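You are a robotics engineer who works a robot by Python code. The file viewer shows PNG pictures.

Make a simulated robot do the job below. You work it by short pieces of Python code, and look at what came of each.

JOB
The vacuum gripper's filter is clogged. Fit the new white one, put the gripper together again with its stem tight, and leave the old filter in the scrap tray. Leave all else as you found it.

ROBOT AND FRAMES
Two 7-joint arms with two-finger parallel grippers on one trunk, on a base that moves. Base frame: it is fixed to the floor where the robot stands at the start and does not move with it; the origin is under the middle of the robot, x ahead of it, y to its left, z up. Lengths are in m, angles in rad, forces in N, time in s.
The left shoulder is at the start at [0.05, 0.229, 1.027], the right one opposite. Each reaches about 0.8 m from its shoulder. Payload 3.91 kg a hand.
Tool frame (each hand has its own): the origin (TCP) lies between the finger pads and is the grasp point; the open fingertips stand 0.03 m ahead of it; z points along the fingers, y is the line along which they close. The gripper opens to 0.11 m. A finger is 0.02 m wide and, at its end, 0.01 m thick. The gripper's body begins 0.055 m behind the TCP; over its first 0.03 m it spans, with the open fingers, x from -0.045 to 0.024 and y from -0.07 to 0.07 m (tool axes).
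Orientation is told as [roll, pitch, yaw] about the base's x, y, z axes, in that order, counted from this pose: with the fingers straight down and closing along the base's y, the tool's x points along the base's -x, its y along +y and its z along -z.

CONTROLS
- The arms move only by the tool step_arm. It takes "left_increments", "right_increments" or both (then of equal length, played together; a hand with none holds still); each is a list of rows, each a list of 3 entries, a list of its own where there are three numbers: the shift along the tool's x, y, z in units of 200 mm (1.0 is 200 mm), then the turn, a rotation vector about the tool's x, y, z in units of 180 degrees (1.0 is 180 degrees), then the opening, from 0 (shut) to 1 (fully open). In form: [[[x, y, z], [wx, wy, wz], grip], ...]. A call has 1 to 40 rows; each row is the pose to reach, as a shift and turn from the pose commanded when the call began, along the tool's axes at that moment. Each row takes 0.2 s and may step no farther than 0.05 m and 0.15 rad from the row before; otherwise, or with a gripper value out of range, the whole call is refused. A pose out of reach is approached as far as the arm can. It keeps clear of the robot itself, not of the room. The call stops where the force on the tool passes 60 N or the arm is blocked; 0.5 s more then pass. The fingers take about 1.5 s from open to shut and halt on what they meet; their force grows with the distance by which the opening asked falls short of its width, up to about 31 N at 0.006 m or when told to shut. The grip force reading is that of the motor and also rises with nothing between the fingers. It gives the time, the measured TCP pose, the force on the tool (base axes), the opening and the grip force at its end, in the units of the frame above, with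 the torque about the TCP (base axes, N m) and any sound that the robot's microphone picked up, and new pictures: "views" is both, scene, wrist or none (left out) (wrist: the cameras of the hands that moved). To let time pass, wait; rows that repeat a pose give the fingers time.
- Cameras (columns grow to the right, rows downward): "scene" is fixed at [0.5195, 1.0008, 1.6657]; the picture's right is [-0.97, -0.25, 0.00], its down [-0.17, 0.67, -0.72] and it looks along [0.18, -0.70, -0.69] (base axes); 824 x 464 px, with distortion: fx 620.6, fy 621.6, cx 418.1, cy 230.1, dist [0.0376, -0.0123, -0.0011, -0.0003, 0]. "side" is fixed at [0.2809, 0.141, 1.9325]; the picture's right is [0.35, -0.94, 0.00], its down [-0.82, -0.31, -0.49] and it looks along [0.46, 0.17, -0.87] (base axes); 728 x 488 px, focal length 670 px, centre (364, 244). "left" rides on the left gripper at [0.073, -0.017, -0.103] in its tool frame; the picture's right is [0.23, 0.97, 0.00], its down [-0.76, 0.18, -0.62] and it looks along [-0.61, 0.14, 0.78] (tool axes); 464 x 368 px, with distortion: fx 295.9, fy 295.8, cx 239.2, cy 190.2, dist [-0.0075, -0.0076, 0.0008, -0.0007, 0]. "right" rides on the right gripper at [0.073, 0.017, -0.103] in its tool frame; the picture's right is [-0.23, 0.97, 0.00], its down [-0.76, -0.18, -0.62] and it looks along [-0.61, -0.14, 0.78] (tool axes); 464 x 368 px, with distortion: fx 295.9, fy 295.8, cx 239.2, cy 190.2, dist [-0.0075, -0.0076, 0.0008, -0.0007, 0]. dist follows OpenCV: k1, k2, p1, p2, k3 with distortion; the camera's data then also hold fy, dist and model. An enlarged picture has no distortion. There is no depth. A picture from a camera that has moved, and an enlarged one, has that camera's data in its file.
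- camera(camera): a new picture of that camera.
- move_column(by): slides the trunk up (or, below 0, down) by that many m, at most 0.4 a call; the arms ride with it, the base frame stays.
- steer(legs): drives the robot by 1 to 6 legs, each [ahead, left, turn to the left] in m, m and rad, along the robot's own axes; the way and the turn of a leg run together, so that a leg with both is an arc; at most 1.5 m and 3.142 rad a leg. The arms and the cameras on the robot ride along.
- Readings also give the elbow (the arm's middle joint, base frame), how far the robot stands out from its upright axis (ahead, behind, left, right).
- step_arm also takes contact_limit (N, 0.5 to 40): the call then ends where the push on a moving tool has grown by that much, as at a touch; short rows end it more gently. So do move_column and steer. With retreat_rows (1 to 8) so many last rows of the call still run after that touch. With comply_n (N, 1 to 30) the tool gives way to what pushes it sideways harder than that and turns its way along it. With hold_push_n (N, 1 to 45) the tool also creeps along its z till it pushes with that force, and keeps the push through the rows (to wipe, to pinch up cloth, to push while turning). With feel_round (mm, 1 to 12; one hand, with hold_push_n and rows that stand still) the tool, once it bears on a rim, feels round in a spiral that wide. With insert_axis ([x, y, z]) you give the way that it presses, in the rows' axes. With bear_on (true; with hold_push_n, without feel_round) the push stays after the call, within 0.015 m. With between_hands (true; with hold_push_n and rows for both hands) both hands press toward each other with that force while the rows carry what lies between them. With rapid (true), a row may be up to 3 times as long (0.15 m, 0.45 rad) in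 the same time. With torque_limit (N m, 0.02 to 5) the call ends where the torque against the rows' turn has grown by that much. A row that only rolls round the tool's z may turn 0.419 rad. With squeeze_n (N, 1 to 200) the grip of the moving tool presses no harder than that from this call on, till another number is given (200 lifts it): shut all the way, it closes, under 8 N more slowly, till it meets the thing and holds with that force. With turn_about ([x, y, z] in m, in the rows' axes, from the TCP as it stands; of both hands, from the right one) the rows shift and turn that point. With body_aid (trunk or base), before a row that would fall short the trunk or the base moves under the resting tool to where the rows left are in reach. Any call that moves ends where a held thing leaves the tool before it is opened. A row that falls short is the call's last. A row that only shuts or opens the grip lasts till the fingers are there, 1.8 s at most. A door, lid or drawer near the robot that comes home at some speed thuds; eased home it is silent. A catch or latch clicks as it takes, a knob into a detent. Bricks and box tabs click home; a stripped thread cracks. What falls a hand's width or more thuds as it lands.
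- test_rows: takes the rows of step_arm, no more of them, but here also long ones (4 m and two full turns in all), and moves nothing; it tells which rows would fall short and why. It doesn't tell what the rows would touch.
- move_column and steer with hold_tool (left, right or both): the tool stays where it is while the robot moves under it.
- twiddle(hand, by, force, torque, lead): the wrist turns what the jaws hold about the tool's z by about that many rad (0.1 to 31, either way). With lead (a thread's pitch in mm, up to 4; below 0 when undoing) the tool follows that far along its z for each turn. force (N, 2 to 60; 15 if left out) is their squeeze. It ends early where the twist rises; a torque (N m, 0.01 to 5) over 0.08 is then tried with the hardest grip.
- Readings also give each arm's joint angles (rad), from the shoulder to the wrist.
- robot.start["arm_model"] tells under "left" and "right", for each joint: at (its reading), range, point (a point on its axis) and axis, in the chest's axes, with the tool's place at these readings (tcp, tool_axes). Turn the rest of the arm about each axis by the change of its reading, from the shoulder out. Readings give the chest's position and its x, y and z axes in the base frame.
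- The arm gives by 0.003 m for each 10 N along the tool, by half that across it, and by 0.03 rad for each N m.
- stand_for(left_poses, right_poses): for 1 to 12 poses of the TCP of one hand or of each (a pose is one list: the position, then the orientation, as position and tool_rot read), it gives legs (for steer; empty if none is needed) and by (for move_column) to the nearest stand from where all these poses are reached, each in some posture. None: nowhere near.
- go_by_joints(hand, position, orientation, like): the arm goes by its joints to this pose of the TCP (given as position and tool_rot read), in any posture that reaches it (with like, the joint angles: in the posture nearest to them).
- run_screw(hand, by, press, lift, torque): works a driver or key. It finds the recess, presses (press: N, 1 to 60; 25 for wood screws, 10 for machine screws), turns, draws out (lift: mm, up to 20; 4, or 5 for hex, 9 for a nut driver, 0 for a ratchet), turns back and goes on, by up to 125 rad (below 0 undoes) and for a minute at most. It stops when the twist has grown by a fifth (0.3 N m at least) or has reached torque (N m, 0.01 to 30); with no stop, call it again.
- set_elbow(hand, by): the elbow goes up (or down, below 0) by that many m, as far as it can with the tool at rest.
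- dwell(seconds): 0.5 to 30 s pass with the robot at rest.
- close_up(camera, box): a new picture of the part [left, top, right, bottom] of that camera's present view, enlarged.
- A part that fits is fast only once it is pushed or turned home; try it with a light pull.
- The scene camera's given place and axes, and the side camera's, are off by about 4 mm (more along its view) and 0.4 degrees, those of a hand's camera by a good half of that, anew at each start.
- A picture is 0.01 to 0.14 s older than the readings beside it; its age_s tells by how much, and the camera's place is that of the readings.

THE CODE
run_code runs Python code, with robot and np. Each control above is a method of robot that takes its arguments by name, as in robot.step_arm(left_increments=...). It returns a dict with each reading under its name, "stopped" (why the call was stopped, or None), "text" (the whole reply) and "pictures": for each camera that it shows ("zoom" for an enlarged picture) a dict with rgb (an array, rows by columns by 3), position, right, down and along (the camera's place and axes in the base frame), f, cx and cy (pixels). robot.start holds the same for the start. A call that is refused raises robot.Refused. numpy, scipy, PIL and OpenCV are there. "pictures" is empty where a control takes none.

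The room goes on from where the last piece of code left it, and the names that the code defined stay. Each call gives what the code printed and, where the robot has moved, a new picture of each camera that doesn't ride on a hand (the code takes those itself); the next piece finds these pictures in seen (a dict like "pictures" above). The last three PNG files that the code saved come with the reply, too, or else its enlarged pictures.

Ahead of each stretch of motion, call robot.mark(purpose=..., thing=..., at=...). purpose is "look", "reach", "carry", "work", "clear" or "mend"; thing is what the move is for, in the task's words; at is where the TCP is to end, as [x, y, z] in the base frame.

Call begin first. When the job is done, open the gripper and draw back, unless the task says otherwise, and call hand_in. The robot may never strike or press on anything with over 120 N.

Request:
begin()

```text
The code runs in /workdir/runs/start0.
time_s: 0.0
left_position: [0.321, 0.2661, 1.1373]
left_tool_rot: [0.001, 0.0, 0.0]
left_ft_force: [0.9, 0.8, -0.2]
left_ft_torque: [0.0, 0.0, 0.0]
left_width: 0.1099
left_grip_force: 0.0
left_joint angles: [-0.164, 2.304, 0.808, 1.822, -0.7, 1.813, -2.403]
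left_elbow: [0.1009, 0.4492, 1.2379]
right_position: [0.339, -0.0962, 1.111]
right_tool_rot: [0.002, 0.001, 0.0]
right_ft_force: [-0.1, -0.6, 1.0]
right_ft_torque: [-0.01, 0.0, 0.02]
right_width: 0.1098
right_grip_force: 0.1
right_joint angles: [2.051, 0.499, -1.218, 1.761, -0.991, 2.011, -1.667]
right_elbow: [0.2953, -0.3582, 1.1617]
trunk travel left (down, up): [-0.247, 0.256]
robot x, y, heading: [0.0002, -0.0001, -0.007]
stands out: [0.384, 0.295, 0.524, 0.427]
chest position: [-0.0007, 0.0008, 1.0264]
chest axes: [[1.0, 0.0, 0.0], [0.0, 1.0, 0.0], [0.0, 0.0, 1.0]]
at 0 s; pictures: scene, side
```

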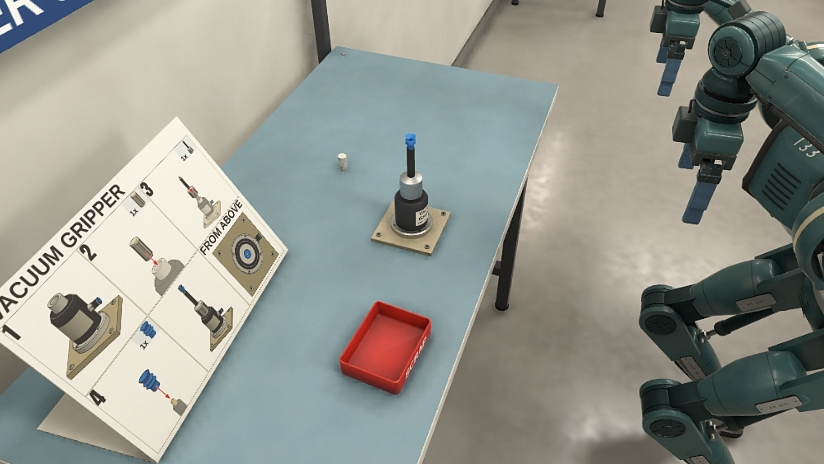

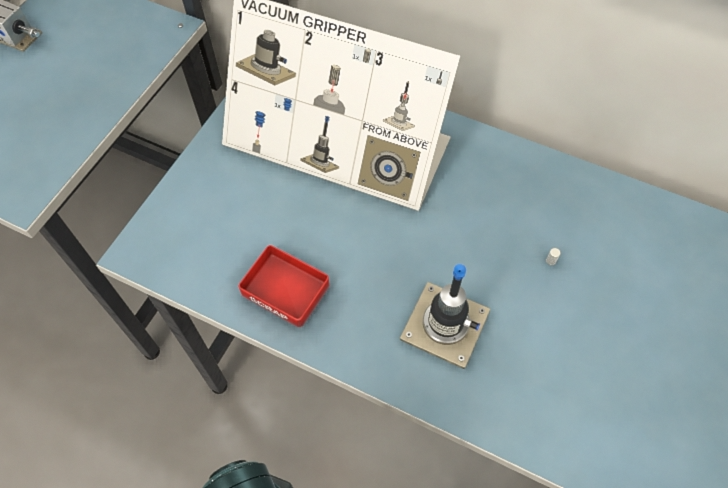

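```python
from PIL import Image
import cv2
def save(p,name):
    Image.fromarray(np.asarray(p['rgb']).astype(np.uint8)).save(name)
print(robot.start.keys())
z1=robot.close_up(camera='side',box=[215,0,465,215]); save(z1['pictures']['zoom'],'a.png')
z2=robot.close_up(camera='scene',box=[0,110,300,464]); save(z2['pictures']['zoom'],'b.png')
z3=robot.close_up(camera='scene',box=[320,120,470,265]); save(z3['pictures']['zoom'],'c.png')
print(z1['text']); print({k:v for k,v in z3['pictures']['zoom'].items() if k!='rgb'}, z3['pictures']['zoom']['rgb'].shape)
```

```text
dict_keys(['stopped', 'text', 'time_s', 'left_position', 'left_tool_rot', 'left_ft_force', 'left_ft_torque', 'left_width', 'left_grip_force', 'left_joint angles', 'left_elbow', 'right_position', 'right_tool_rot', 'right_ft_force', 'right_ft_torque', 'right_width', 'right_grip_force', 'right_joint angles', 'right_elbow', 'trunk travel left (down, up)', 'robot x, y, heading', 'stands out', 'chest position', 'chest axes', 'pictures', 'arm_model'])
2.27 times; it has an f, cx and cy of its own
{'position': array([0.5195, 1.0008, 1.6657]), 'right': array([-0.9677, -0.2522,  0.    ]), 'down': array([-0.1749,  0.6712, -0.7203]), 'along': array([ 0.1817, -0.6971, -0.6936]), 'f': 1974.7, 'cx': 485.2, 'cy': 349.0, 'age_s': 0.031} (460, 824, 3)
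at 0 s; pictures: a.png, b.png, c.png
```

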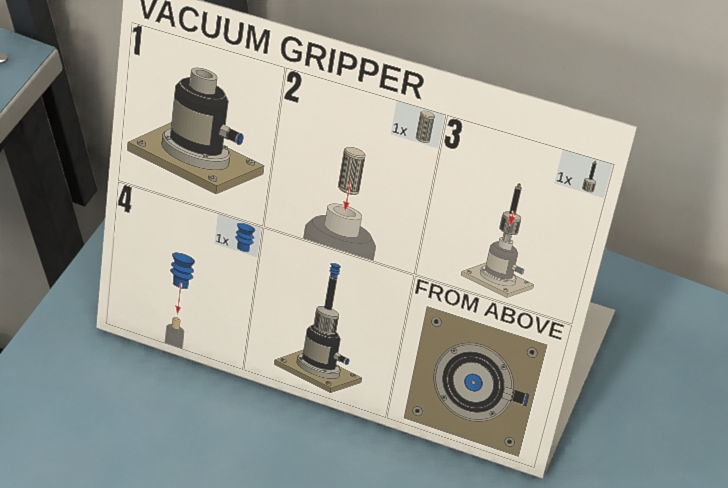

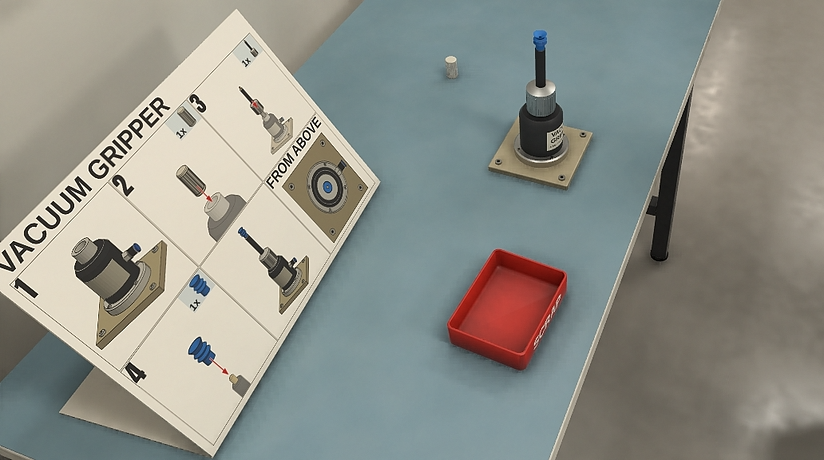

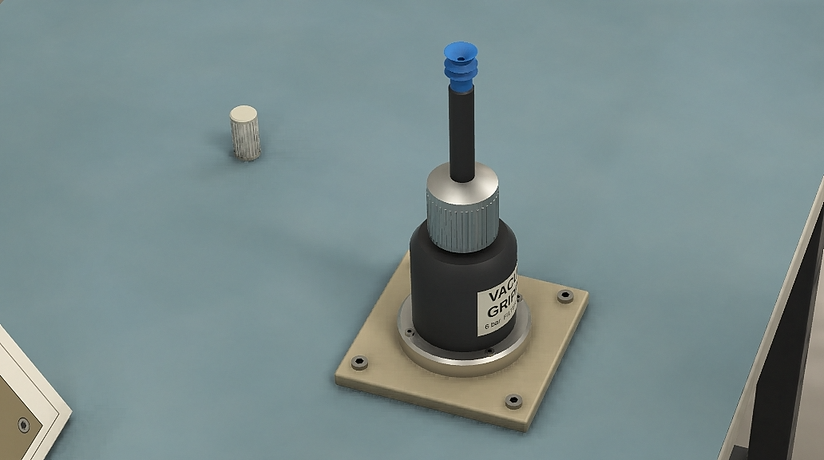

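```python
Z={}
def cu(cam,box,name):
    r=robot.close_up(camera=cam,box=box); p=r['pictures']['zoom']; Z[name]=p; save(p,name+'.png'); print(name,r['text'],p['rgb'].shape); return p
cu('side',[285,30,455,140],'a')
cu('side',[395,255,525,372],'b')
cu('scene',[100,135,230,310],'c')
```

```text
a 4.28 times; it has an f, cx and cy of its own (488, 728, 3)
b 4.17 times; it has an f, cx and cy of its own (488, 728, 3)
c 2.64 times; it has an f, cx and cy of its own (460, 824, 3)
at 0 s; pictures: a.png, b.png, c.png
```

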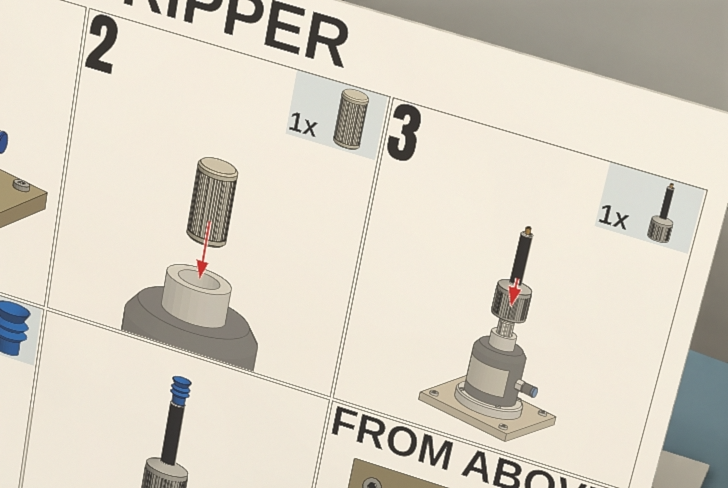

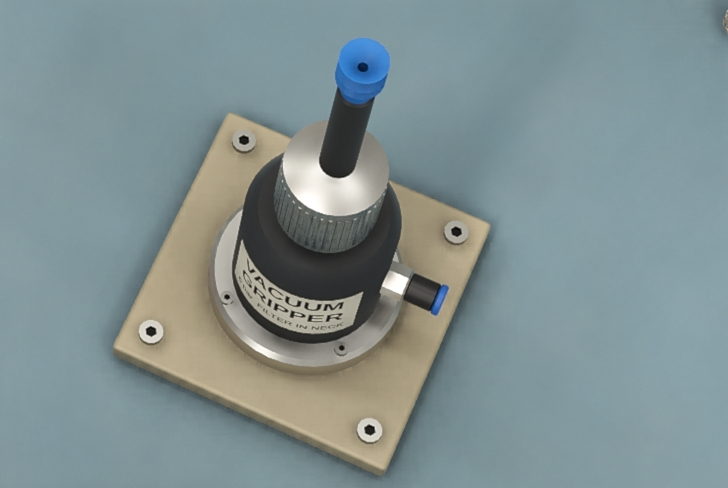

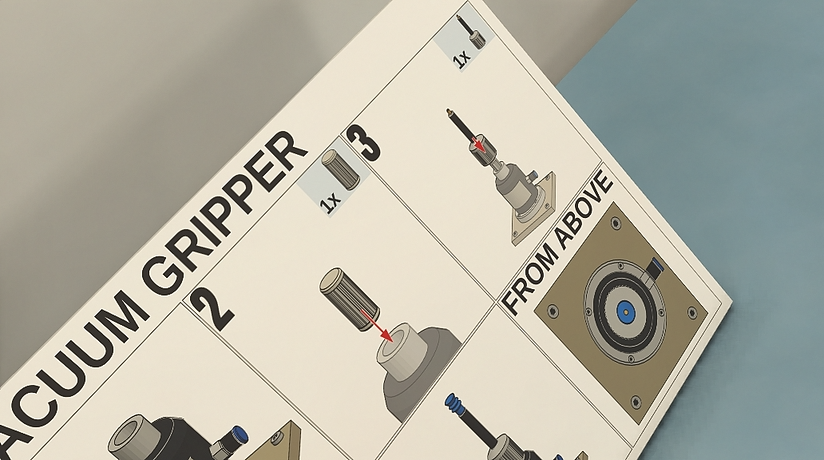

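```python
Zs=Z['b']
cu('scene',[360,125,465,260],'s1')
cu('scene',[375,125,450,205],'s2')
cu('side',[415,258,500,340],'d2')
```

```text
s1 3.42 times; it has an f, cx and cy of its own (460, 824, 3)
s2 5.77 times; it has an f, cx and cy of its own (460, 824, 3)
d2 5.95 times; it has an f, cx and cy of its own (488, 728, 3)
at 0 s; pictures: s1.png, s2.png, d2.png
```

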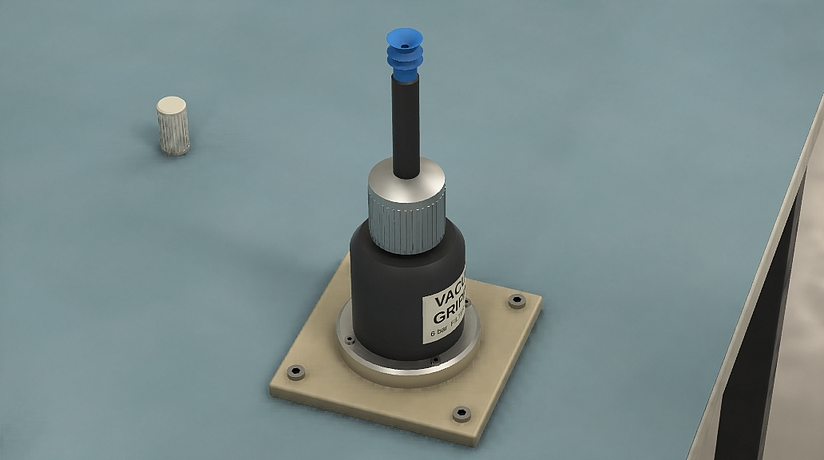

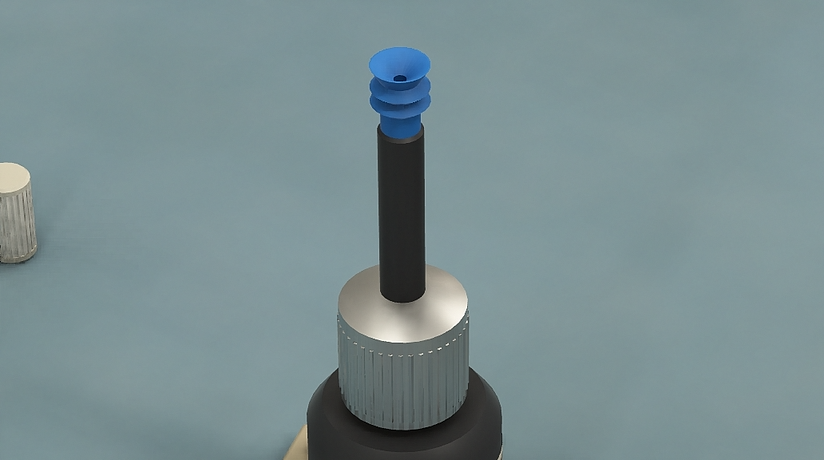

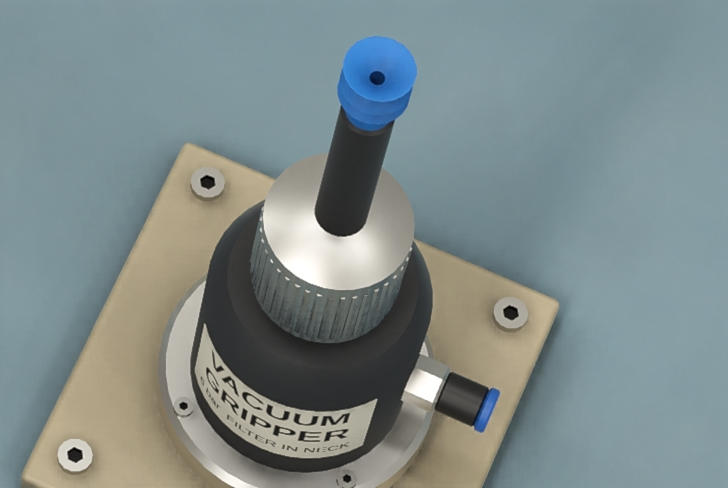

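```python
def ray(p,u,v):
    d=np.array(p['right'])*(u-p['cx'])/p['f']+np.array(p['down'])*(v-p['cy'])/p.get('fy',p['f'])+np.array(p['along'])
    return np.array(p['position'],float),d/np.linalg.norm(d)
def tri(*obs):
    A=np.zeros((3,3));b=np.zeros(3);rs=[]
    for p,u,v in obs:
        o,d=ray(p,u,v);M=np.eye(3)-np.outer(d,d);A+=M;b+=M@o;rs.append((o,M))
    x=np.linalg.solve(A,b)
    return x,[round(float(np.linalg.norm(M@(x-o))),4) for o,M in rs]
def proj(p,X):
    d=np.array(X)-np.array(p['position']);z=d@np.array(p['along'])
    return np.array([p['cx']+p['f']*(d@np.array(p['right']))/z,p['cy']+p.get('fy',p['f'])*(d@np.array(p['down']))/z]).T
def onz(p,u,v,z):
    o,d=ray(p,u,v);return o+d*(z-o[2])/d[2]
np.set_printoptions(precision=4,suppress=True)
s1,s2,d2,b=Z['s1'],Z['s2'],Z['d2'],Z['b']
print('cup top',tri((s2,400,65),(d2,380,69)))
print('nut top ring',tri((s2,403,303),(d2,339,222)))
for a,c in [((296,371),(244,140)),((461.5,413),(151,331)),((517,300),(370,430))]:
    print('screw',tri((s1,*a),(b,*c)))
cu('side',[520,230,590,285],'f1')
cu('scene',[310,135,375,185],'f2')
cu('side',[225,235,345,335],'t1')
cu('scene',[325,290,445,405],'t2')
Image.fromarray(np.vstack([np.pad(Z['f1']['rgb'],((0,0),(0,96),(0,0))),Z['f2']['rgb']])).save('ff.png')
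```

```text
cup top (array([0.7507, 0.1666, 1.052 ]), [0.0005, 0.0005])
nut top ring (array([0.7507, 0.1663, 0.9623]), [0.0005, 0.0005])
screw (array([0.8032, 0.2099, 0.8505]), [0.0009, 0.0009])
screw (array([0.7068, 0.2191, 0.8511]), [0.0007, 0.0007])
screw (array([0.6982, 0.1225, 0.8501]), [0.0005, 0.0005])
f1 8.87 times; it has an f, cx and cy of its own (488, 728, 3)
f2 9.23 times; it has an f, cx and cy of its own (460, 824, 3)
t1 4.88 times; it has an f, cx and cy of its own (488, 728, 3)
t2 4.02 times; it has an f, cx and cy of its own (460, 824, 3)
at 0 s; pictures: t1.png, t2.png, ff.png
```

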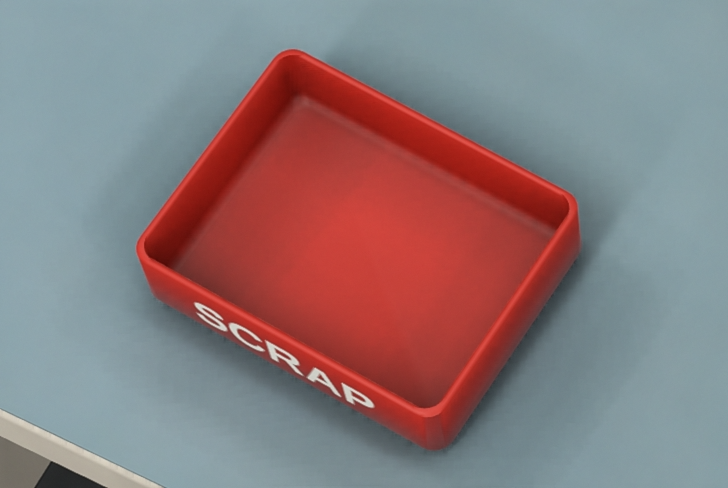

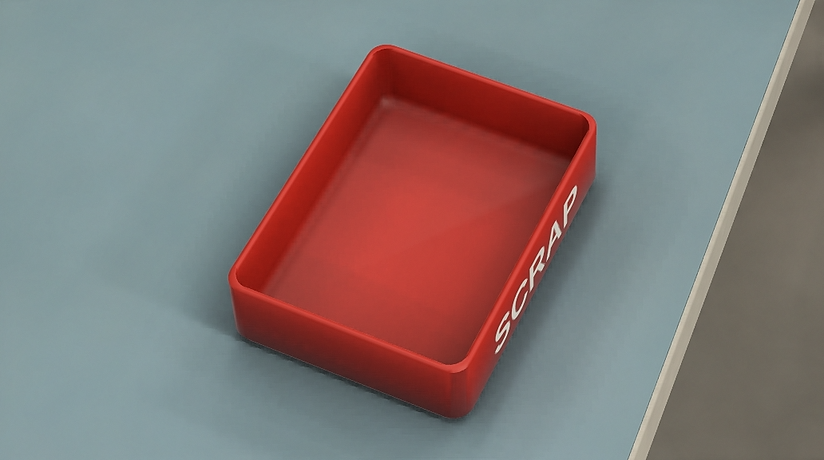

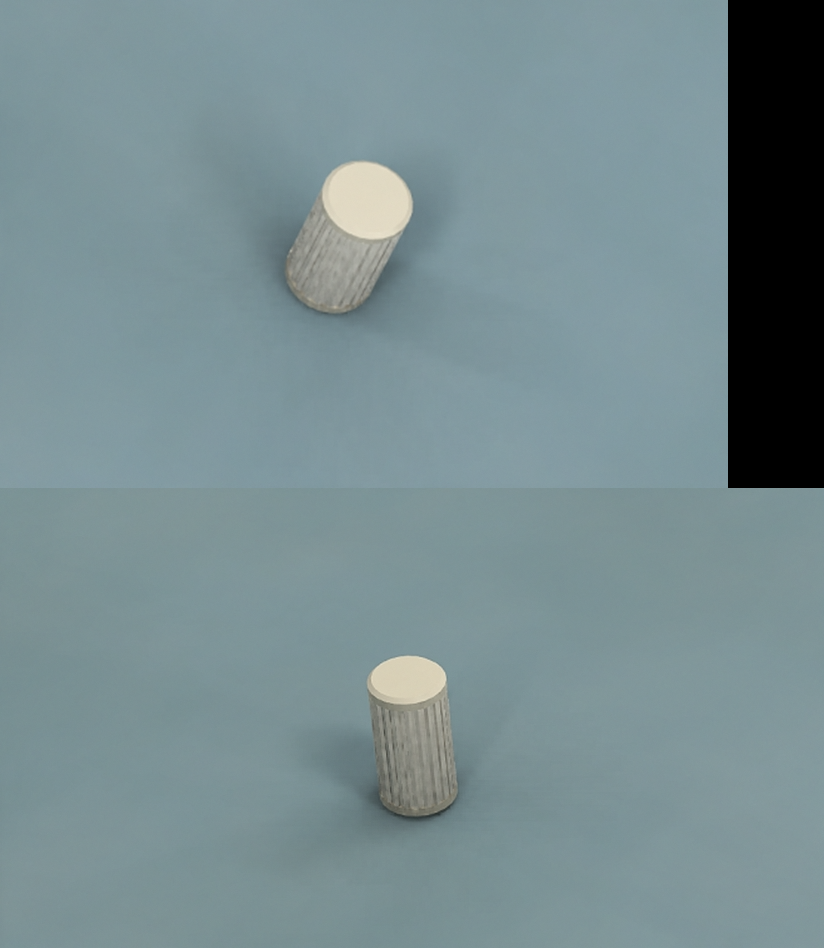

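```python
f1,f2,t1,t2=Z['f1'],Z['f2'],Z['t1'],Z['t2']
ft,e=tri((f1,368,199),(f2,408,679-488));print('filter top',ft,e)
fb,e=tri((f1,329,276),(f2,419,792-488));print('filter bottom',fb,e)
def dist(p,X): return (np.array(X)-np.array(p['position']))@np.array(p['along'])
print('filter dia',80*dist(f2,ft)/f2['f'],90*dist(f1,ft)/f1['f'])
for a,c in [((289,47),(227,277)),((581,199),(381,42)),((436,419),(600,117)),((134,248),(463,375))]:
    print('tray',tri((t1,*a),(t2,*c)))
ax=np.array([0.7507,0.1664])
for z in [0.84,0.85,0.86,0.90,0.92,0.925,0.93,0.96,0.97,1.03,1.052]:
    print(z,proj(s2,[*ax,z]),proj(s1,[*ax,z]),proj(d2,[*ax,z]), dist(s2,[*ax,z])/s2['f'])
def circ(img,p,c,r,col=(255,0,0)):
    t=np.linspace(0,2*np.pi,60)
    P=np.array([proj(p,[c[0]+r*np.cos(a),c[1]+r*np.sin(a),c[2]]) for a in t])
    cv2.polylines(img,[np.round(P*16).astype(np.int32)],True,col,1,cv2.LINE_AA,4)
ims=[]
for p in (s2,d2,s1):
    im=np.ascontiguousarray(p['rgb']).copy()
    for z,r in [(1.052,0.0092),(1.029,0.007),(0.968,0.007),(0.962,0.0205),(0.926,0.0205),(0.912,0.032)]:
        circ(im,p,[*ax,z],r)
    ims.append(im)
for i,im in enumerate(ims): Image.fromarray(im).save(f'o{i}.png')
print(robot.start['arm_model'])
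```

```text
filter top [0.9417 0.021  0.8687] [0.0011, 0.0011]
filter bottom [0.9419 0.0208 0.8355] [0.0009, 0.0009]
filter dia 0.018334317348447555 0.01830413699237931
tray (array([0.7719, 0.508 , 0.8759]), [0.0007, 0.0007])
tray (array([0.751 , 0.3836, 0.8753]), [0.0016, 0.0016])
tray (array([0.6547, 0.3988, 0.8753]), [0.0011, 0.0011])
tray (array([0.6759, 0.5258, 0.8759]), [0.0021, 0.0021])
0.84 [404.3951 587.1332] [407.4305 347.6351] [289.7244 398.7222] 0.00033404294290101914
0.85 [404.1629 565.3443] [407.293  334.7333] [293.3402 385.6044] 0.0003321063241658523
0.86 [403.9281 543.2997] [407.154  321.6801] [297.0106 372.2884] 0.00033016970543068544
0.9 [402.9605 452.4733] [406.581  267.8994] [312.2644 316.9493] 0.00032242323049001814
0.92 [402.4591 405.4036] [406.2841 240.0282] [320.2535 287.9656] 0.00031854999301968444
0.925 [402.3318 393.4568] [406.2088 232.9542] [322.2904 280.5757] 0.000317581683652101
0.93 [402.2038 381.4369] [406.1329 225.8369] [324.3436 273.1269] 0.00031661337428451764
0.96 [401.4188 307.7446] [405.6681 182.2018] [337.0153 227.1553] 0.00031080351807901714
0.97 [401.1505 282.5645] [405.5093 167.292 ] [341.3784 211.3263] 0.00030886689934385035
1.03 [399.4677 124.5934] [404.5128  73.7531] [369.1461 110.5881] 0.00029724718693284935
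1.052 [398.8172  63.5311] [404.1276  37.5966] [380.0655  70.9736] 0.0002929866257154823
{'left': {'at': [-0.16458, 2.30296, 0.80861, 1.82143, -0.69918, 1.8141, -2.40297], 'range': [[-1.15192, 2.96706], [-0.40143, 2.56563], [-2.56563, 2.56563], [0.03491, 2.51327], [-2.86234, 2.86234], [-2.00713, 2.00713], [-3.00197, 3.00197]], 'point': [[0.05, 0.1646, 0.0], [0.05, 0.229, 0.0], [0.0602, 0.2982, 0.0613], [0.0993, 0.4499, 0.2128], [0.1742, 0.3992, 0.2508], [0.3207, 0.266, 0.3], [0.3207, 0.266, 0.245]], 'axis': [[0.0, -1.0, 0.0], [0.9865, 0.0, -0.1638], [-0.1095, -0.7437, -0.6595], [0.6295, 0.4616, -0.6251], [-0.7181, 0.6528, -0.2411], [0.6728, 0.7398, -0.0007], [0.0003, 0.0006, 1.0]], 'slides': [False, False, False, False, False, False, False], 'tcp': [0.3206, 0.2659, 0.11], 'tool_axes': [[-1.0, -0.0006, 0.0003], [-0.0006, 1.0, -0.0006], [-0.0003, -0.0006, -1.0]]}, 'right': {'at': [2.04989, 0.49864, -1.21841, 1.76139, -0.99152, 2.00992, -1.66661], 'range': [[-1.15192, 2.96706], [-0.40143, 2.56563], [-2.56563, 2.56563], [0.03491, 2.51327], [-2.86234, 2.86234], [-2.00713, 2.00713], [-3.00197, 3.00197]], 'point': [[0.05, -0.1646, 0.0], [0.05, -0.229, 0.0], [0.1225, -0.2735, 0.0377], [0.2964, -0.3608, 0.1358], [0.321, -0.2807, 0.1867], [0.3387, -0.0971, 0.2738], [0.3387, -0.0969, 0.2188]], 'axis': [[0.0, -1.0, 0.0], [0.461, 0.0, -0.8874], [0.7793, -0.4783, 0.4049], [-0.5792, -0.3031, 0.7567], [0.0872, 0.8999, 0.4272], [-0.9953, 0.0964, 0.0001], [0.0001, 0.0023, -1.0]], 'slides': [False, False, False, False, False, False, False], 'tcp': [0.3387, -0.0966, 0.0838], 'tool_axes': [[-1.0, 0.0007, -0.0001], [0.0007, 1.0, 0.0023], [0.0001, 0.0023, -1.0]]}}
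at 0 s; pictures: o0.png, o1.png, o2.png
```

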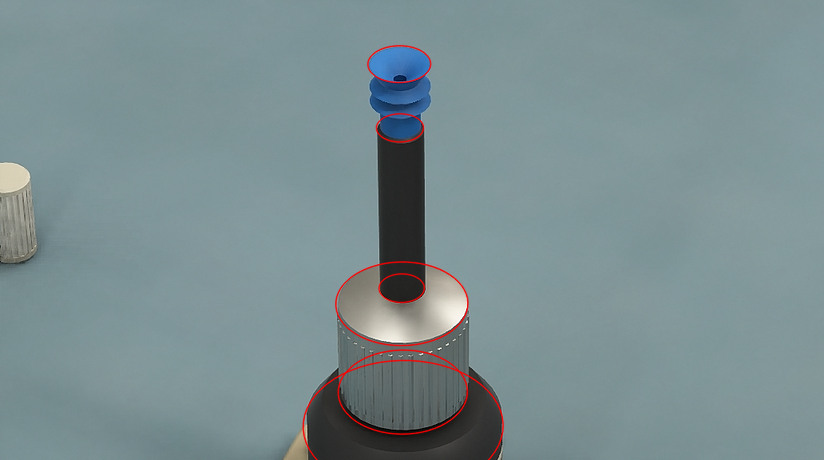

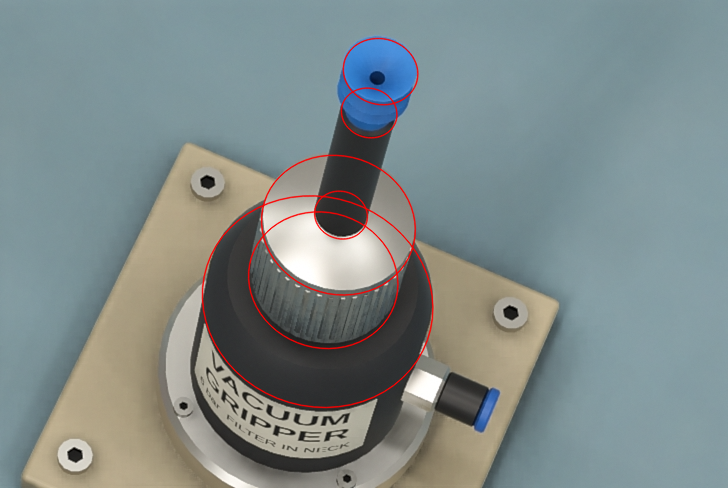

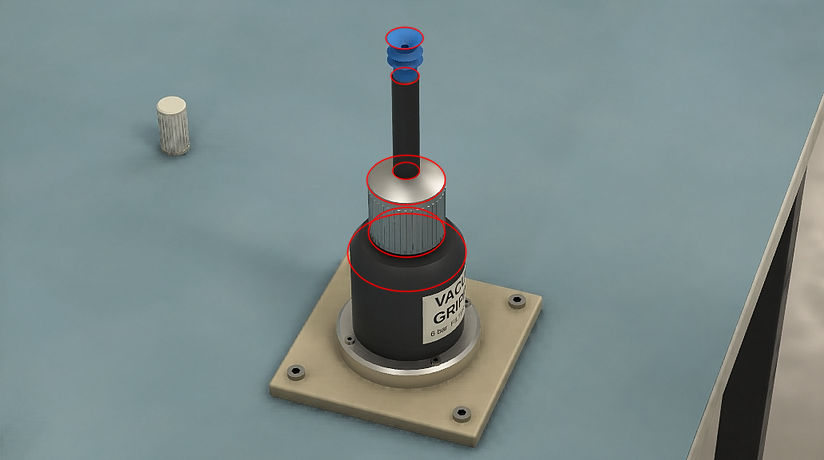

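```python
sc=robot.start['pictures']['scene']; sd=robot.start['pictures']['side']
print({k:v for k,v in sc.items() if k!='rgb'})
for u,v in [(557,86),(420,463),(335,47)]: print(onz(sc,u,v,0.838))
for u,v in [(98,264),(562,486)]: print(onz(sd,u,v,0.838))
print('legs',onz(sc,502,308,0),onz(sd,220,392,0))
for u,v in [(640,310),(640,405)]:
    o,d=ray(sc,u,v)
    for y in (-0.2,-0.1,0.1,0.2): print((u,v),o+d*(y-o[1])/d[1])
cu('scene',[660,90,770,235],'g1')
for h in ('left','right'):
    r=robot.camera(camera=h); Z[h]=r['pictures'][h]
Image.fromarray(np.hstack([Z['left']['rgb'],Z['right']['rgb']])).save('w.png')
cu('scene',[560,150,824,464],'g2')
print({k:v for k,v in Z['left'].items() if k!='rgb'})
```

```text
{'position': array([0.5195, 1.0008, 1.6657]), 'right': array([-0.9677, -0.2522,  0.    ]), 'down': array([-0.1749,  0.6712, -0.7203]), 'along': array([ 0.1817, -0.6971, -0.6936]), 'f': 620.6, 'cx': 418.1, 'cy': 230.1, 'fy': 621.6, 'dist': array([ 0.0376, -0.0123, -0.0011, -0.0003,  0.    ]), 'model': 'radial', 'age_s': 0.031}
[ 0.5284 -0.4281  0.838 ]
[0.6168 0.6173 0.838 ]
[ 1.1432 -0.4796  0.838 ]
[0.6419 0.7997 0.838 ]
[ 0.5584 -0.0838  0.838 ]
legs [ 0.581  -0.3742  0.    ] [0.6767 0.7422 0.    ]
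(640, 310) [ 0.1995 -0.2     0.319 ]
(640, 310) [ 0.2262 -0.1     0.4311]
(640, 310) [0.2795 0.1    0.6554]
(640, 310) [0.3061 0.2    0.7676]
(640, 405) [ 0.091  -0.2    -0.1328]
(640, 405) [ 0.1267 -0.1     0.017 ]
(640, 405) [0.1981 0.1    0.3165]
(640, 405) [0.2338 0.2    0.4663]
g1 3.20 times; it has an f, cx and cy of its own (460, 824, 3)
g2 1.47 times; it has an f, cx and cy of its own (460, 824, 3)
{'position': array([0.2466, 0.2491, 1.2408]), 'right': array([-0.2283,  0.9736, -0.0008]), 'down': array([0.7618, 0.1791, 0.6226]), 'along': array([ 0.6063,  0.1415, -0.7825]), 'f': 295.9, 'cx': 239.2, 'cy': 190.2, 'fy': 295.8, 'dist': array([-0.0075, -0.0076,  0.0008, -0.0007,  0.    ]), 'model': 'radial', 'age_s': 0.04}
at 0 s; pictures: g1.png, w.png, g2.png
```

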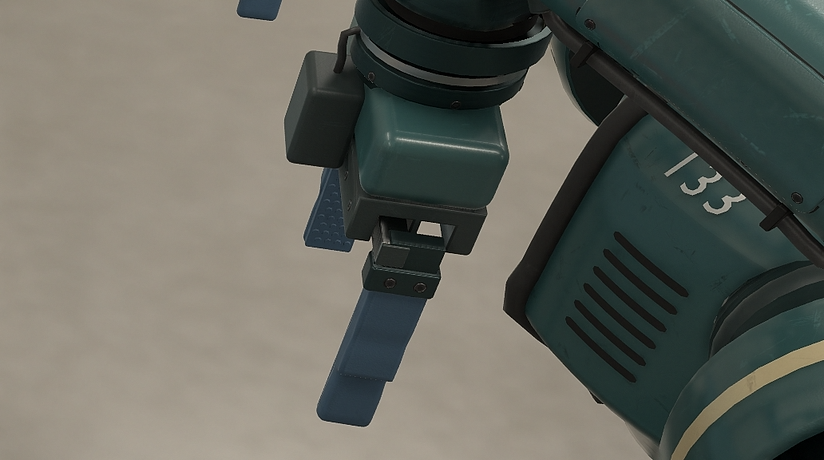

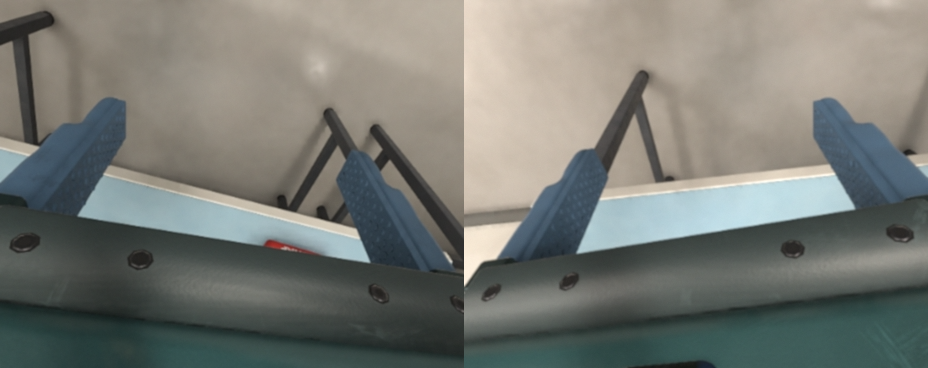

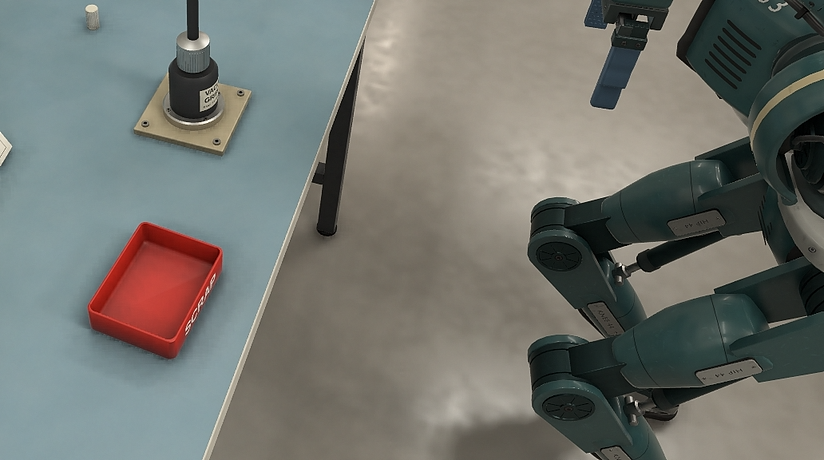

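```python
from scipy.spatial.transform import Rotation as Rot, Slerp
from scipy.optimize import least_squares
AM=robot.start['arm_model']
R0=np.diag([-1.,1,-1])
def Rz(a): return Rot.from_rotvec([0,0,a]).as_matrix()
def Ry(a): return Rot.from_rotvec([0,a,0]).as_matrix()
def rpy2R(r): return Rot.from_euler('xyz',r).as_matrix()@R0
def R2rpy(R): return Rot.from_matrix(R@R0.T).as_euler('xyz')
def fk(h,q):
    m=AM[h];R=np.eye(3);t=np.zeros(3);pts=[]
    for i in range(7):
        p=np.array(m['point'][i]);a=np.array(m['axis'][i]);a=a/np.linalg.norm(a)
        pts.append(R@p+t)
        Ri=Rot.from_rotvec(a*(q[i]-m['at'][i])).as_matrix()
        t=R@(p-Ri@p)+t;R=R@Ri
    return R@np.array(m['tcp'])+t,R@np.array(m['tool_axes']).T,pts
def ik(h,P,R,chest,hd,q0,w=0.003):
    C=Rz(hd);Pc=C.T@(np.array(P)-chest);Rc=C.T@R
    rg=np.array(AM[h]['range']);lo=rg[:,0]+0.05;hi=rg[:,1]-0.05
    q0=np.clip(q0,lo+1e-3,hi-1e-3)
    def f(q):
        p,r,_=fk(h,q);return np.r_[p-Pc,0.3*Rot.from_matrix(r@Rc.T).as_rotvec(),w*(q-q0)]
    s=least_squares(f,q0,bounds=(lo,hi),max_nfev=60)
    return s.x,np.linalg.norm(s.fun[:6]),C@fk(h,s.x)[2][3]+chest
# tool orientation: fingers lean toward heading psi by tilt; camera side (+x) faces that heading
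def ori(psi,tilt): return Rz(psi)@Ry(-tilt)@Rz(np.pi)@R0
print(ori(0,0.5))
TILT=np.radians(33);AH=0.017
def nutpose(psi,z=0.948,ax=ax):
    R=ori(psi,TILT);return np.array([ax[0],ax[1],z])-AH*R[:,2],R
q=np.array(AM['left']['at']);q[3]=0.05;pp=fk('left',q)[2];print('reach',np.linalg.norm(pp[5]-pp[1]))
print('cam in g1',proj(Z['g1'],Z['left']['position']))
for chest,hd in [(np.array([0.37,0.05,1.027]),-0.087),(np.array([0.37,0.05,1.13]),-0.087)]:
    print(chest)
    for sgn in (1,-1):
        q=np.array(AM['right']['at']);q[6]=0
        for k in range(0,8):
            psi=np.radians(45+sgn*20*k);P,R=nutpose(psi)
            q,e,el=ik('right',P,R,chest,hd,q);print(round(np.degrees(psi)),q.round(2),round(e,4),el.round(2))
    for P in ([0.751,0.166,0.975],[0.713,0.454,0.9],[0.942,0.021,0.887],[0.942,0.021,1.0]):
        q=np.array(AM['left']['at']);q[6]=-1
        q,e,el=ik('left',P,ori(-1.2,0),chest,hd,q);print(P,q.round(2),round(e,4),el.round(2))
```

```text
[[ 0.8776 -0.      0.4794]
 [-0.     -1.      0.    ]
 [ 0.4794 -0.     -0.8776]]
reach 0.6108955833730172
cam in g1 [648.5083  54.5664]
[0.37  0.05  1.027]
45 [ 1.72  0.06 -1.38  1.87 -1.85  1.38  0.98] 0.0001 [ 0.71 -0.21  1.08]
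65 [ 1.64  0.12 -1.33  1.84 -1.72  1.29  0.52] 0.0 [ 0.71 -0.23  1.05]
85 [ 1.56  0.13 -1.26  1.73 -1.55  1.3   0.04] 0.0 [ 0.71 -0.23  1.03]
105 [ 1.51  0.08 -1.2   1.57 -1.39  1.41 -0.42] 0.0 [ 0.71 -0.21  1.02]
125 [ 1.5  -0.02 -1.16  1.37 -1.28  1.58 -0.83] 0.0 [ 0.71 -0.19  1.01]
145 [ 1.52 -0.14 -1.16  1.14 -1.22  1.77 -1.22] 0.0 [ 0.71 -0.15  1.02]
165 [ 1.58 -0.28 -1.19  0.89 -1.2   1.96 -1.62] 0.0001 [ 0.7  -0.1   1.04]
185 [ 1.79 -0.35 -1.58  0.76 -0.86  1.96 -2.07] 0.0114 [ 0.69 -0.08  1.09]
45 [ 1.72  0.06 -1.38  1.87 -1.85  1.38  0.98] 0.0001 [ 0.71 -0.21  1.08]
25 [ 1.77 -0.04 -1.42  1.84 -1.9   1.54  1.37] 0.0 [ 0.7  -0.18  1.09]
5 [ 1.81 -0.17 -1.44  1.73 -1.89  1.71  1.69] 0.0 [ 0.7  -0.14  1.1 ]
-15 [ 1.84 -0.29 -1.46  1.58 -1.84  1.86  1.97] 0.0 [ 0.69 -0.1   1.11]
-35 [ 1.98 -0.35 -1.57  1.43 -1.62  1.85  2.24] 0.0096 [ 0.67 -0.08  1.14]
-55 [ 1.95 -0.35 -1.57  1.34 -1.53  1.94  2.49] 0.0336 [ 0.67 -0.08  1.13]
-75 [ 1.98 -0.35 -1.63  1.25 -1.35  1.96  2.76] 0.0512 [ 0.67 -0.08  1.14]
-95 [ 2.01 -0.35 -1.71  1.13 -1.16  1.96  2.95] 0.0632 [ 0.67 -0.08  1.15]
[0.751, 0.166, 0.975] [-0.63  2.52  0.94  2.03 -0.9   1.31 -0.05] 0.0001 [0.62 0.43 1.23]
[0.713, 0.454, 0.9] [-0.47  1.4   0.79  2.12 -1.54  1.92 -0.66] 0.0001 [0.46 0.58 0.99]
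[0.942, 0.021, 0.887] [-1.1   2.52  1.15  1.72 -1.23  1.14 -0.12] 0.1488 [0.69 0.42 1.14]
[0.942, 0.021, 1.0] [-1.1   2.52  1.38  1.63 -1.21  1.39 -0.13] 0.1459 [0.69 0.42 1.14]
[0.37 0.05 1.13]
45 [ 1.44  0.07 -1.49  1.92 -2.15  1.36  1.  ] 0.0001 [ 0.71 -0.21  1.09]
65 [ 1.41  0.14 -1.45  1.89 -1.98  1.2   0.54] 0.0 [ 0.7  -0.23  1.08]
85 [ 1.37  0.16 -1.4   1.78 -1.75  1.17  0.02] 0.0 [ 0.7  -0.24  1.07]
105 [ 1.33  0.12 -1.33  1.62 -1.54  1.27 -0.48] 0.0 [ 0.7  -0.23  1.06]
125 [ 1.33  0.03 -1.3   1.42 -1.4   1.44 -0.92] 0.0 [ 0.7  -0.2   1.06]
145 [ 1.35 -0.1  -1.29  1.2  -1.32  1.63 -1.31] 0.0 [ 0.7  -0.16  1.07]
165 [ 1.4  -0.24 -1.31  0.96 -1.3   1.82 -1.69] 0.0 [ 0.7  -0.11  1.08]
185 [ 1.55 -0.35 -1.56  0.79 -1.11  1.87 -2.09] 0.007 [ 0.69 -0.08  1.12]
45 [ 1.44  0.07 -1.49  1.92 -2.15  1.36  1.  ] 0.0001 [ 0.71 -0.21  1.09]
25 [ 1.44 -0.05 -1.5   1.89 -2.24  1.57  1.37] 0.0 [ 0.71 -0.17  1.09]
5 [ 1.43 -0.18 -1.5   1.78 -2.27  1.78  1.67] 0.0 [ 0.7  -0.13  1.09]
-15 [ 1.41 -0.3  -1.49  1.62 -2.26  1.96  1.94] 0.0 [ 0.7  -0.1   1.08]
-35 [ 1.54 -0.35 -1.57  1.49 -2.03  1.96  2.27] 0.0125 [ 0.69 -0.08  1.12]
-55 [ 1.61 -0.35 -1.61  1.4  -1.84  1.96  2.56] 0.0353 [ 0.69 -0.08  1.14]
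-75 [ 1.65 -0.35 -1.64  1.3  -1.65  1.96  2.83] 0.0513 [ 0.69 -0.08  1.15]
-95 [ 1.66 -0.35 -1.67  1.12 -1.49  1.96  2.95] 0.0672 [ 0.69 -0.08  1.15]
[0.751, 0.166, 0.975] [-0.86  2.52  0.88  2.13 -1.17  1.12  0.1 ] 0.0001 [0.66 0.42 1.29]
[0.713, 0.454, 0.9] [-0.69  1.34  0.67  2.13 -1.74  1.64 -0.7 ] 0.0001 [0.44 0.58 1.07]
[0.942, 0.021, 0.887] [-1.1   2.52  0.94  1.8  -1.28  0.91 -0.11] 0.1727 [0.69 0.42 1.24]
[0.942, 0.021, 1.0] [-1.1   2.52  1.17  1.72 -1.23  1.16 -0.12] 0.1476 [0.69 0.42 1.24]
at 0 s; pictures: none, as the robot has not moved
```

```python
last=robot.start
def meas(h,r=None):
    r=r or last
    return np.array(r[h+'_position'],float),rpy2R(r[h+'_tool_rot'])
def mkrows(P0,Rc,poses):
    return [[(Rc.T@(np.array(P)-P0)/0.2).tolist(),(Rot.from_matrix(Rc.T@R).as_rotvec()/np.pi).tolist(),float(g)] for P,R,g in poses]
def rel(P,R,st):
    C=Rz(st[2]);return C.T@(np.array(P)-[st[0],st[1],0]),C.T@R
for st in [(0.37,0.05,-0.087),(0.37,0.09,-0.087),(0.38,0.10,-0.03)]:
    poses=[]
    P,R=nutpose(np.radians(80),z=1.08);poses.append((*rel(P,R,st),0.6))
    angs=[20,10,0,-10,-20,20,60,100,130,150,160,170,180]
    for a in angs:
        P,R=nutpose(np.radians(a));poses.append((*rel(P,R,st),0.6))
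    r=robot.test_rows(right_increments=mkrows(*meas('right'),poses));print(st,r['text'])
    chest=np.array([st[0],st[1],1.027])
    q=np.array([1.9,0.5,-1.3,1.7,-1.0,1.8,0])
    for P in ([0.751,0.166,1.03],[0.751,0.166,0.975],[0.713,0.454,0.88],[0.942,0.021,0.887],[0.942,0.021,1.0]):
        q,e,el=ik('left',P,ori(-0.8,0),chest,st[2],q);print(P,q.round(2),round(e,4),el.round(2))
```

```text
(0.37, 0.05, -0.087) right hand would fall short: row 5, 6, 7 (row 5: the arm would meet the other arm; short by 0.001 m and 2.618 rad; another posture of the arm reaches the last pose; with body_aid the robot looks for a place from which the rows are in reach)
[0.751, 0.166, 1.03] [ 2.    0.72 -1.43  1.92 -1.11  1.84  0.58] 0.0 [0.68 0.44 1.13]
[0.751, 0.166, 0.975] [ 1.91  0.76 -1.49  2.03 -1.21  1.74  0.59] 0.0 [0.68 0.45 1.11]
[0.713, 0.454, 0.88] [ 1.78  1.7  -1.61  2.13 -1.5   1.73 -0.28] 0.0001 [0.45 0.58 1.02]
[0.942, 0.021, 0.887] [ 1.68  0.08 -1.59  0.92 -1.48  1.62  0.13] 0.0002 [0.75 0.25 1.06]
[0.942, 0.021, 1.0] [ 1.86 -0.01 -1.52  0.72 -1.41  1.81  0.04] 0.0 [0.73 0.22 1.12]
(0.37, 0.09, -0.087) right hand would fall short: row 5, 6, 7 (row 5: the arm would meet the other arm; short by 0.001 m and 1.99 rad; another posture of the arm reaches the last pose; with body_aid the robot looks for a place from which the rows are in reach)
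[0.751, 0.166, 1.03] [ 2.01  0.6  -1.45  1.87 -1.1   1.8   0.63] 0.0 [0.69 0.45 1.14]
[0.751, 0.166, 0.975] [ 1.92  0.63 -1.51  1.97 -1.2   1.7   0.66] 0.0 [0.7  0.46 1.12]
[0.713, 0.454, 0.88] [ 1.8   1.63 -1.63  2.21 -1.48  1.71 -0.13] 0.0001 [0.47 0.62 1.03]
[0.942, 0.021, 0.887] [ 1.68 -0.07 -1.61  0.74 -1.46  1.62  0.1 ] 0.0003 [0.74 0.24 1.06]
[0.942, 0.021, 1.0] [ 1.87 -0.2  -1.55  0.45 -1.41  1.81 -0.04] 0.0001 [0.72 0.21 1.11]
(0.38, 0.1, -0.03) right hand would fall short: row 5, 6, 7 (row 5: joint 6, 7 at its end (1 is at the shoulder); short by 0.001 m and 1.414 rad; another posture of the arm reaches the last pose; with body_aid the robot looks for a place from which the rows are in reach)
[0.751, 0.166, 1.03] [ 2.02  0.51 -1.46  1.84 -1.1   1.77  0.63] 0.0 [0.69 0.45 1.15]
[0.751, 0.166, 0.975] [ 1.93  0.53 -1.52  1.94 -1.19  1.68  0.66] 0.0 [0.7  0.46 1.13]
[0.713, 0.454, 0.88] [ 1.8   1.54 -1.65  2.22 -1.47  1.69 -0.08] 0.0001 [0.48 0.64 1.03]
[0.942, 0.021, 0.887] [ 1.68 -0.2  -1.62  0.63 -1.45  1.62  0.06] 0.0003 [0.73 0.24 1.06]
[0.942, 0.021, 1.0] [ 1.88 -0.35 -1.56  0.29 -1.39  1.81 -0.1 ] 0.0029 [0.7  0.19 1.11]
at 0 s; pictures: scene, side
```

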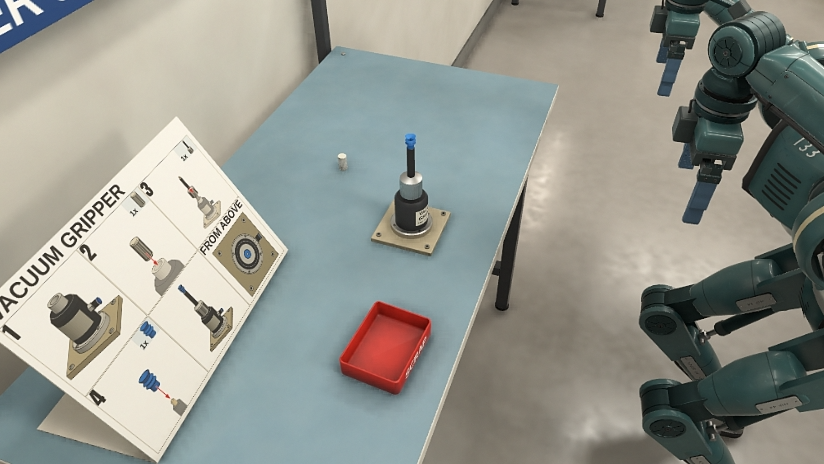

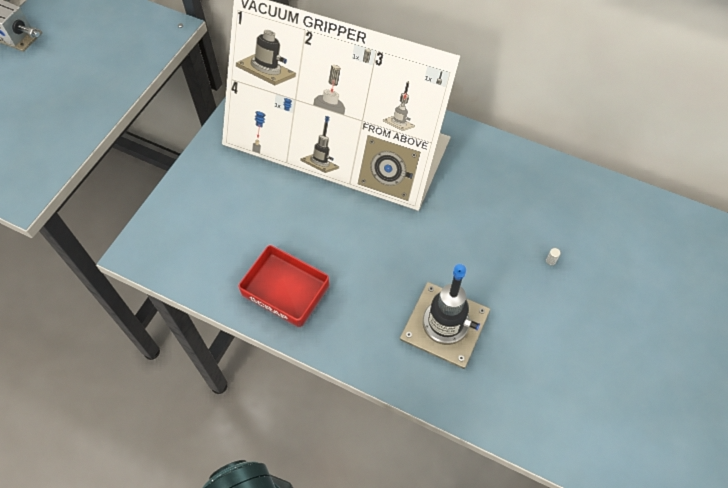

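```python
st=(0.37,0.05,-0.087)
print('sheet bottom',onz(sd,222,143,0.838),onz(sd,420,208,0.838),'top',tri((sd,460,56),(sc,177,118)))
for ps in (-0.8,-1.3):
    seq=[([0.80,0.52,0.97],ps),([0.751,0.166,1.03],ps),([0.751,0.166,0.975],ps),([0.751,0.166,1.03],ps),([0.713,0.454,0.97],ps),([0.713,0.454,0.89],ps),([0.713,0.454,0.97],ps),([0.88,0.2,0.99],ps),([0.942,0.021,0.95],ps),([0.942,0.021,0.887],ps),([0.942,0.021,0.97],ps),([0.751,0.166,1.03],ps)]
    poses=[(*rel(P,ori(a,0),st),0.6) for P,a in seq]
    print(robot.test_rows(left_increments=mkrows(*meas('left'),poses))['text'])
q,e,el=ik('left',[0.80,0.52,0.97],ori(-0.8,0),np.array([0.37,0.05,1.027]),-0.087,np.array([1.8,1.0,-1.5,1.9,-1.3,1.8,0]));print(q,e,el)
```

```text
sheet bottom [0.9728 0.7113 0.838 ] [0.9662 0.2835 0.838 ] top (array([1.1094, 0.2807, 1.1028]), [0.0011, 0.0011])
left hand would fall short: row 9, 10, 11, 12 (row 9: joint 1, 2 at its end (1 is at the shoulder); short by 0.165 m and 0.0 rad; another posture of the arm reaches the last pose; with body_aid the robot looks for a place from which the rows are in reach)
left hand would fall short: row 9, 10, 11, 12 (row 9: joint 1, 2 at its end (1 is at the shoulder); short by 0.166 m and 0.0 rad; another posture of the arm reaches the last pose; with body_aid the robot looks for a place from which the rows are in reach)
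[ 1.8653  1.4296 -1.4795  1.5888 -1.5197  1.9526 -0.5421] 3.4502998640946524e-05 [0.526  0.5716 1.0472]
at 0 s; pictures: scene, side
```

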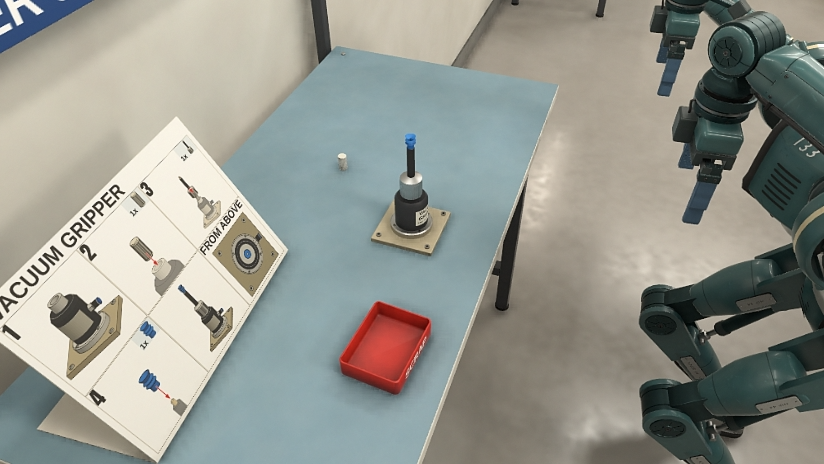

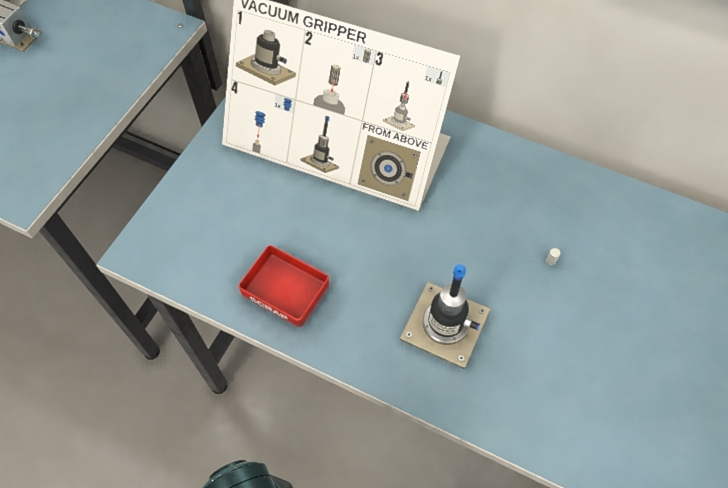

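```python
Pw,Rw=[0.82,0.48,0.975],ori(-0.6,0.15)
q,e,el=ik('left',Pw,Rw,np.array([0.37,0.05,1.027]),-0.087,np.array([1.8,1.0,-1.5,1.9,-1.3,1.8,0]));print(q,e,el)
P,R=rel(Pw,Rw,st);print(P,R2rpy(R))
def show(r,h):
    print(h,'t',r['time_s'],'stop',r['stopped'],'P',r[h+'_position'],'rpy',r[h+'_tool_rot'],'F',r[h+'_ft_force'],'T',r[h+'_ft_torque'],'w',r[h+'_width'],'g',r[h+'_grip_force'],'q',r[h+'_joint angles'])
robot.mark(purpose='reach',thing='old filter (left hand to its ready pose)',at=P.tolist())
last=robot.go_by_joints(hand='left',position=P.tolist(),orientation=R2rpy(R).tolist(),like=q.tolist())
print(last['text'])
if last['stopped'] is None and np.linalg.norm(np.array(last['left_position'])-P)<0.01 and last['left_joint angles'][0]>1:
    # an arc of -0.087 rad whose chord ends at (0.37,0.05)
    leg=Rz(0.087/2)@np.array([0.37,0.05,0])
    robot.mark(purpose='reach',thing="vacuum gripper's stem",at=[0.70,-0.075,1.111])
    last=robot.steer(legs=[[float(leg[0]),float(leg[1]),-0.085]]);print(last['text'])
```

```text
[ 1.8562  1.4197 -1.4595  1.6582 -1.4501  1.8132 -0.2441] 1.8485371088540108e-05 [0.5288 0.5707 1.0479]
[0.4109 0.4675 0.975 ] [0.     0.15   2.6286]
time_s: 4.1
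left_position: [0.4109, 0.4675, 0.9744]
left_tool_rot: [0.0, 0.15, 2.624]
left_ft_force: [0.4, 0.3, -0.2]
left_ft_torque: [-0.01, 0.0, 0.0]
left_width: 0.1099
left_grip_force: 0.1
left_joint angles: [1.754, 1.419, -1.344, 1.658, -1.463, 1.829, -0.246]
left_elbow: [0.1109, 0.5329, 1.0426]
right_position: [0.339, -0.0962, 1.111]
right_tool_rot: [0.002, 0.001, 0.0]
right_ft_force: [0.4, -0.4, -0.1]
right_ft_torque: [0.02, 0.01, 0.0]
right_width: 0.1098
right_grip_force: 0.0
right_joint angles: [2.053, 0.499, -1.222, 1.763, -0.991, 2.007, -1.669]
right_elbow: [0.2925, -0.3581, 1.1646]
trunk travel left (down, up): [-0.247, 0.256]
robot x, y, heading: [0.0002, -0.0001, -0.007]
stands out: [0.491, 0.295, 0.587, 0.427]
chest position: [-0.0007, 0.0008, 1.0267]
chest axes: [[1.0, 0.0, 0.0], [0.0, 1.0, 0.0], [0.0, 0.0, 1.0]]
time_s: 6.6
left_position: [0.8163, 0.4815, 0.9759]
left_tool_rot: [-0.002, 0.154, 2.549]
left_ft_force: [0.0, 0.3, 0.0]
left_ft_torque: [0.04, -0.01, 0.01]
left_width: 0.1099
left_grip_force: 0.0
left_joint angles: [1.754, 1.417, -1.342, 1.66, -1.463, 1.829, -0.237]
left_elbow: [0.5285, 0.5702, 1.0427]
right_position: [0.6989, -0.0743, 1.1099]
right_tool_rot: [0.002, -0.001, -0.085]
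right_ft_force: [0.0, 0.0, -0.1]
right_ft_torque: [-0.01, -0.02, 0.0]
right_width: 0.1098
right_grip_force: 0.1
right_joint angles: [2.053, 0.499, -1.222, 1.763, -0.99, 2.007, -1.669]
right_elbow: [0.6351, -0.3326, 1.1607]
trunk travel left (down, up): [-0.247, 0.256]
robot x, y, heading: [0.3702, 0.0511, -0.087]
stands out: [0.491, 0.295, 0.587, 0.427]
chest position: [0.368, 0.0516, 1.027]
chest axes: [[0.9966, -0.0829, 0.0003], [0.0829, 0.9966, 0.0], [-0.0003, 0.0, 1.0]]
at 7 s; pictures: scene, side
```

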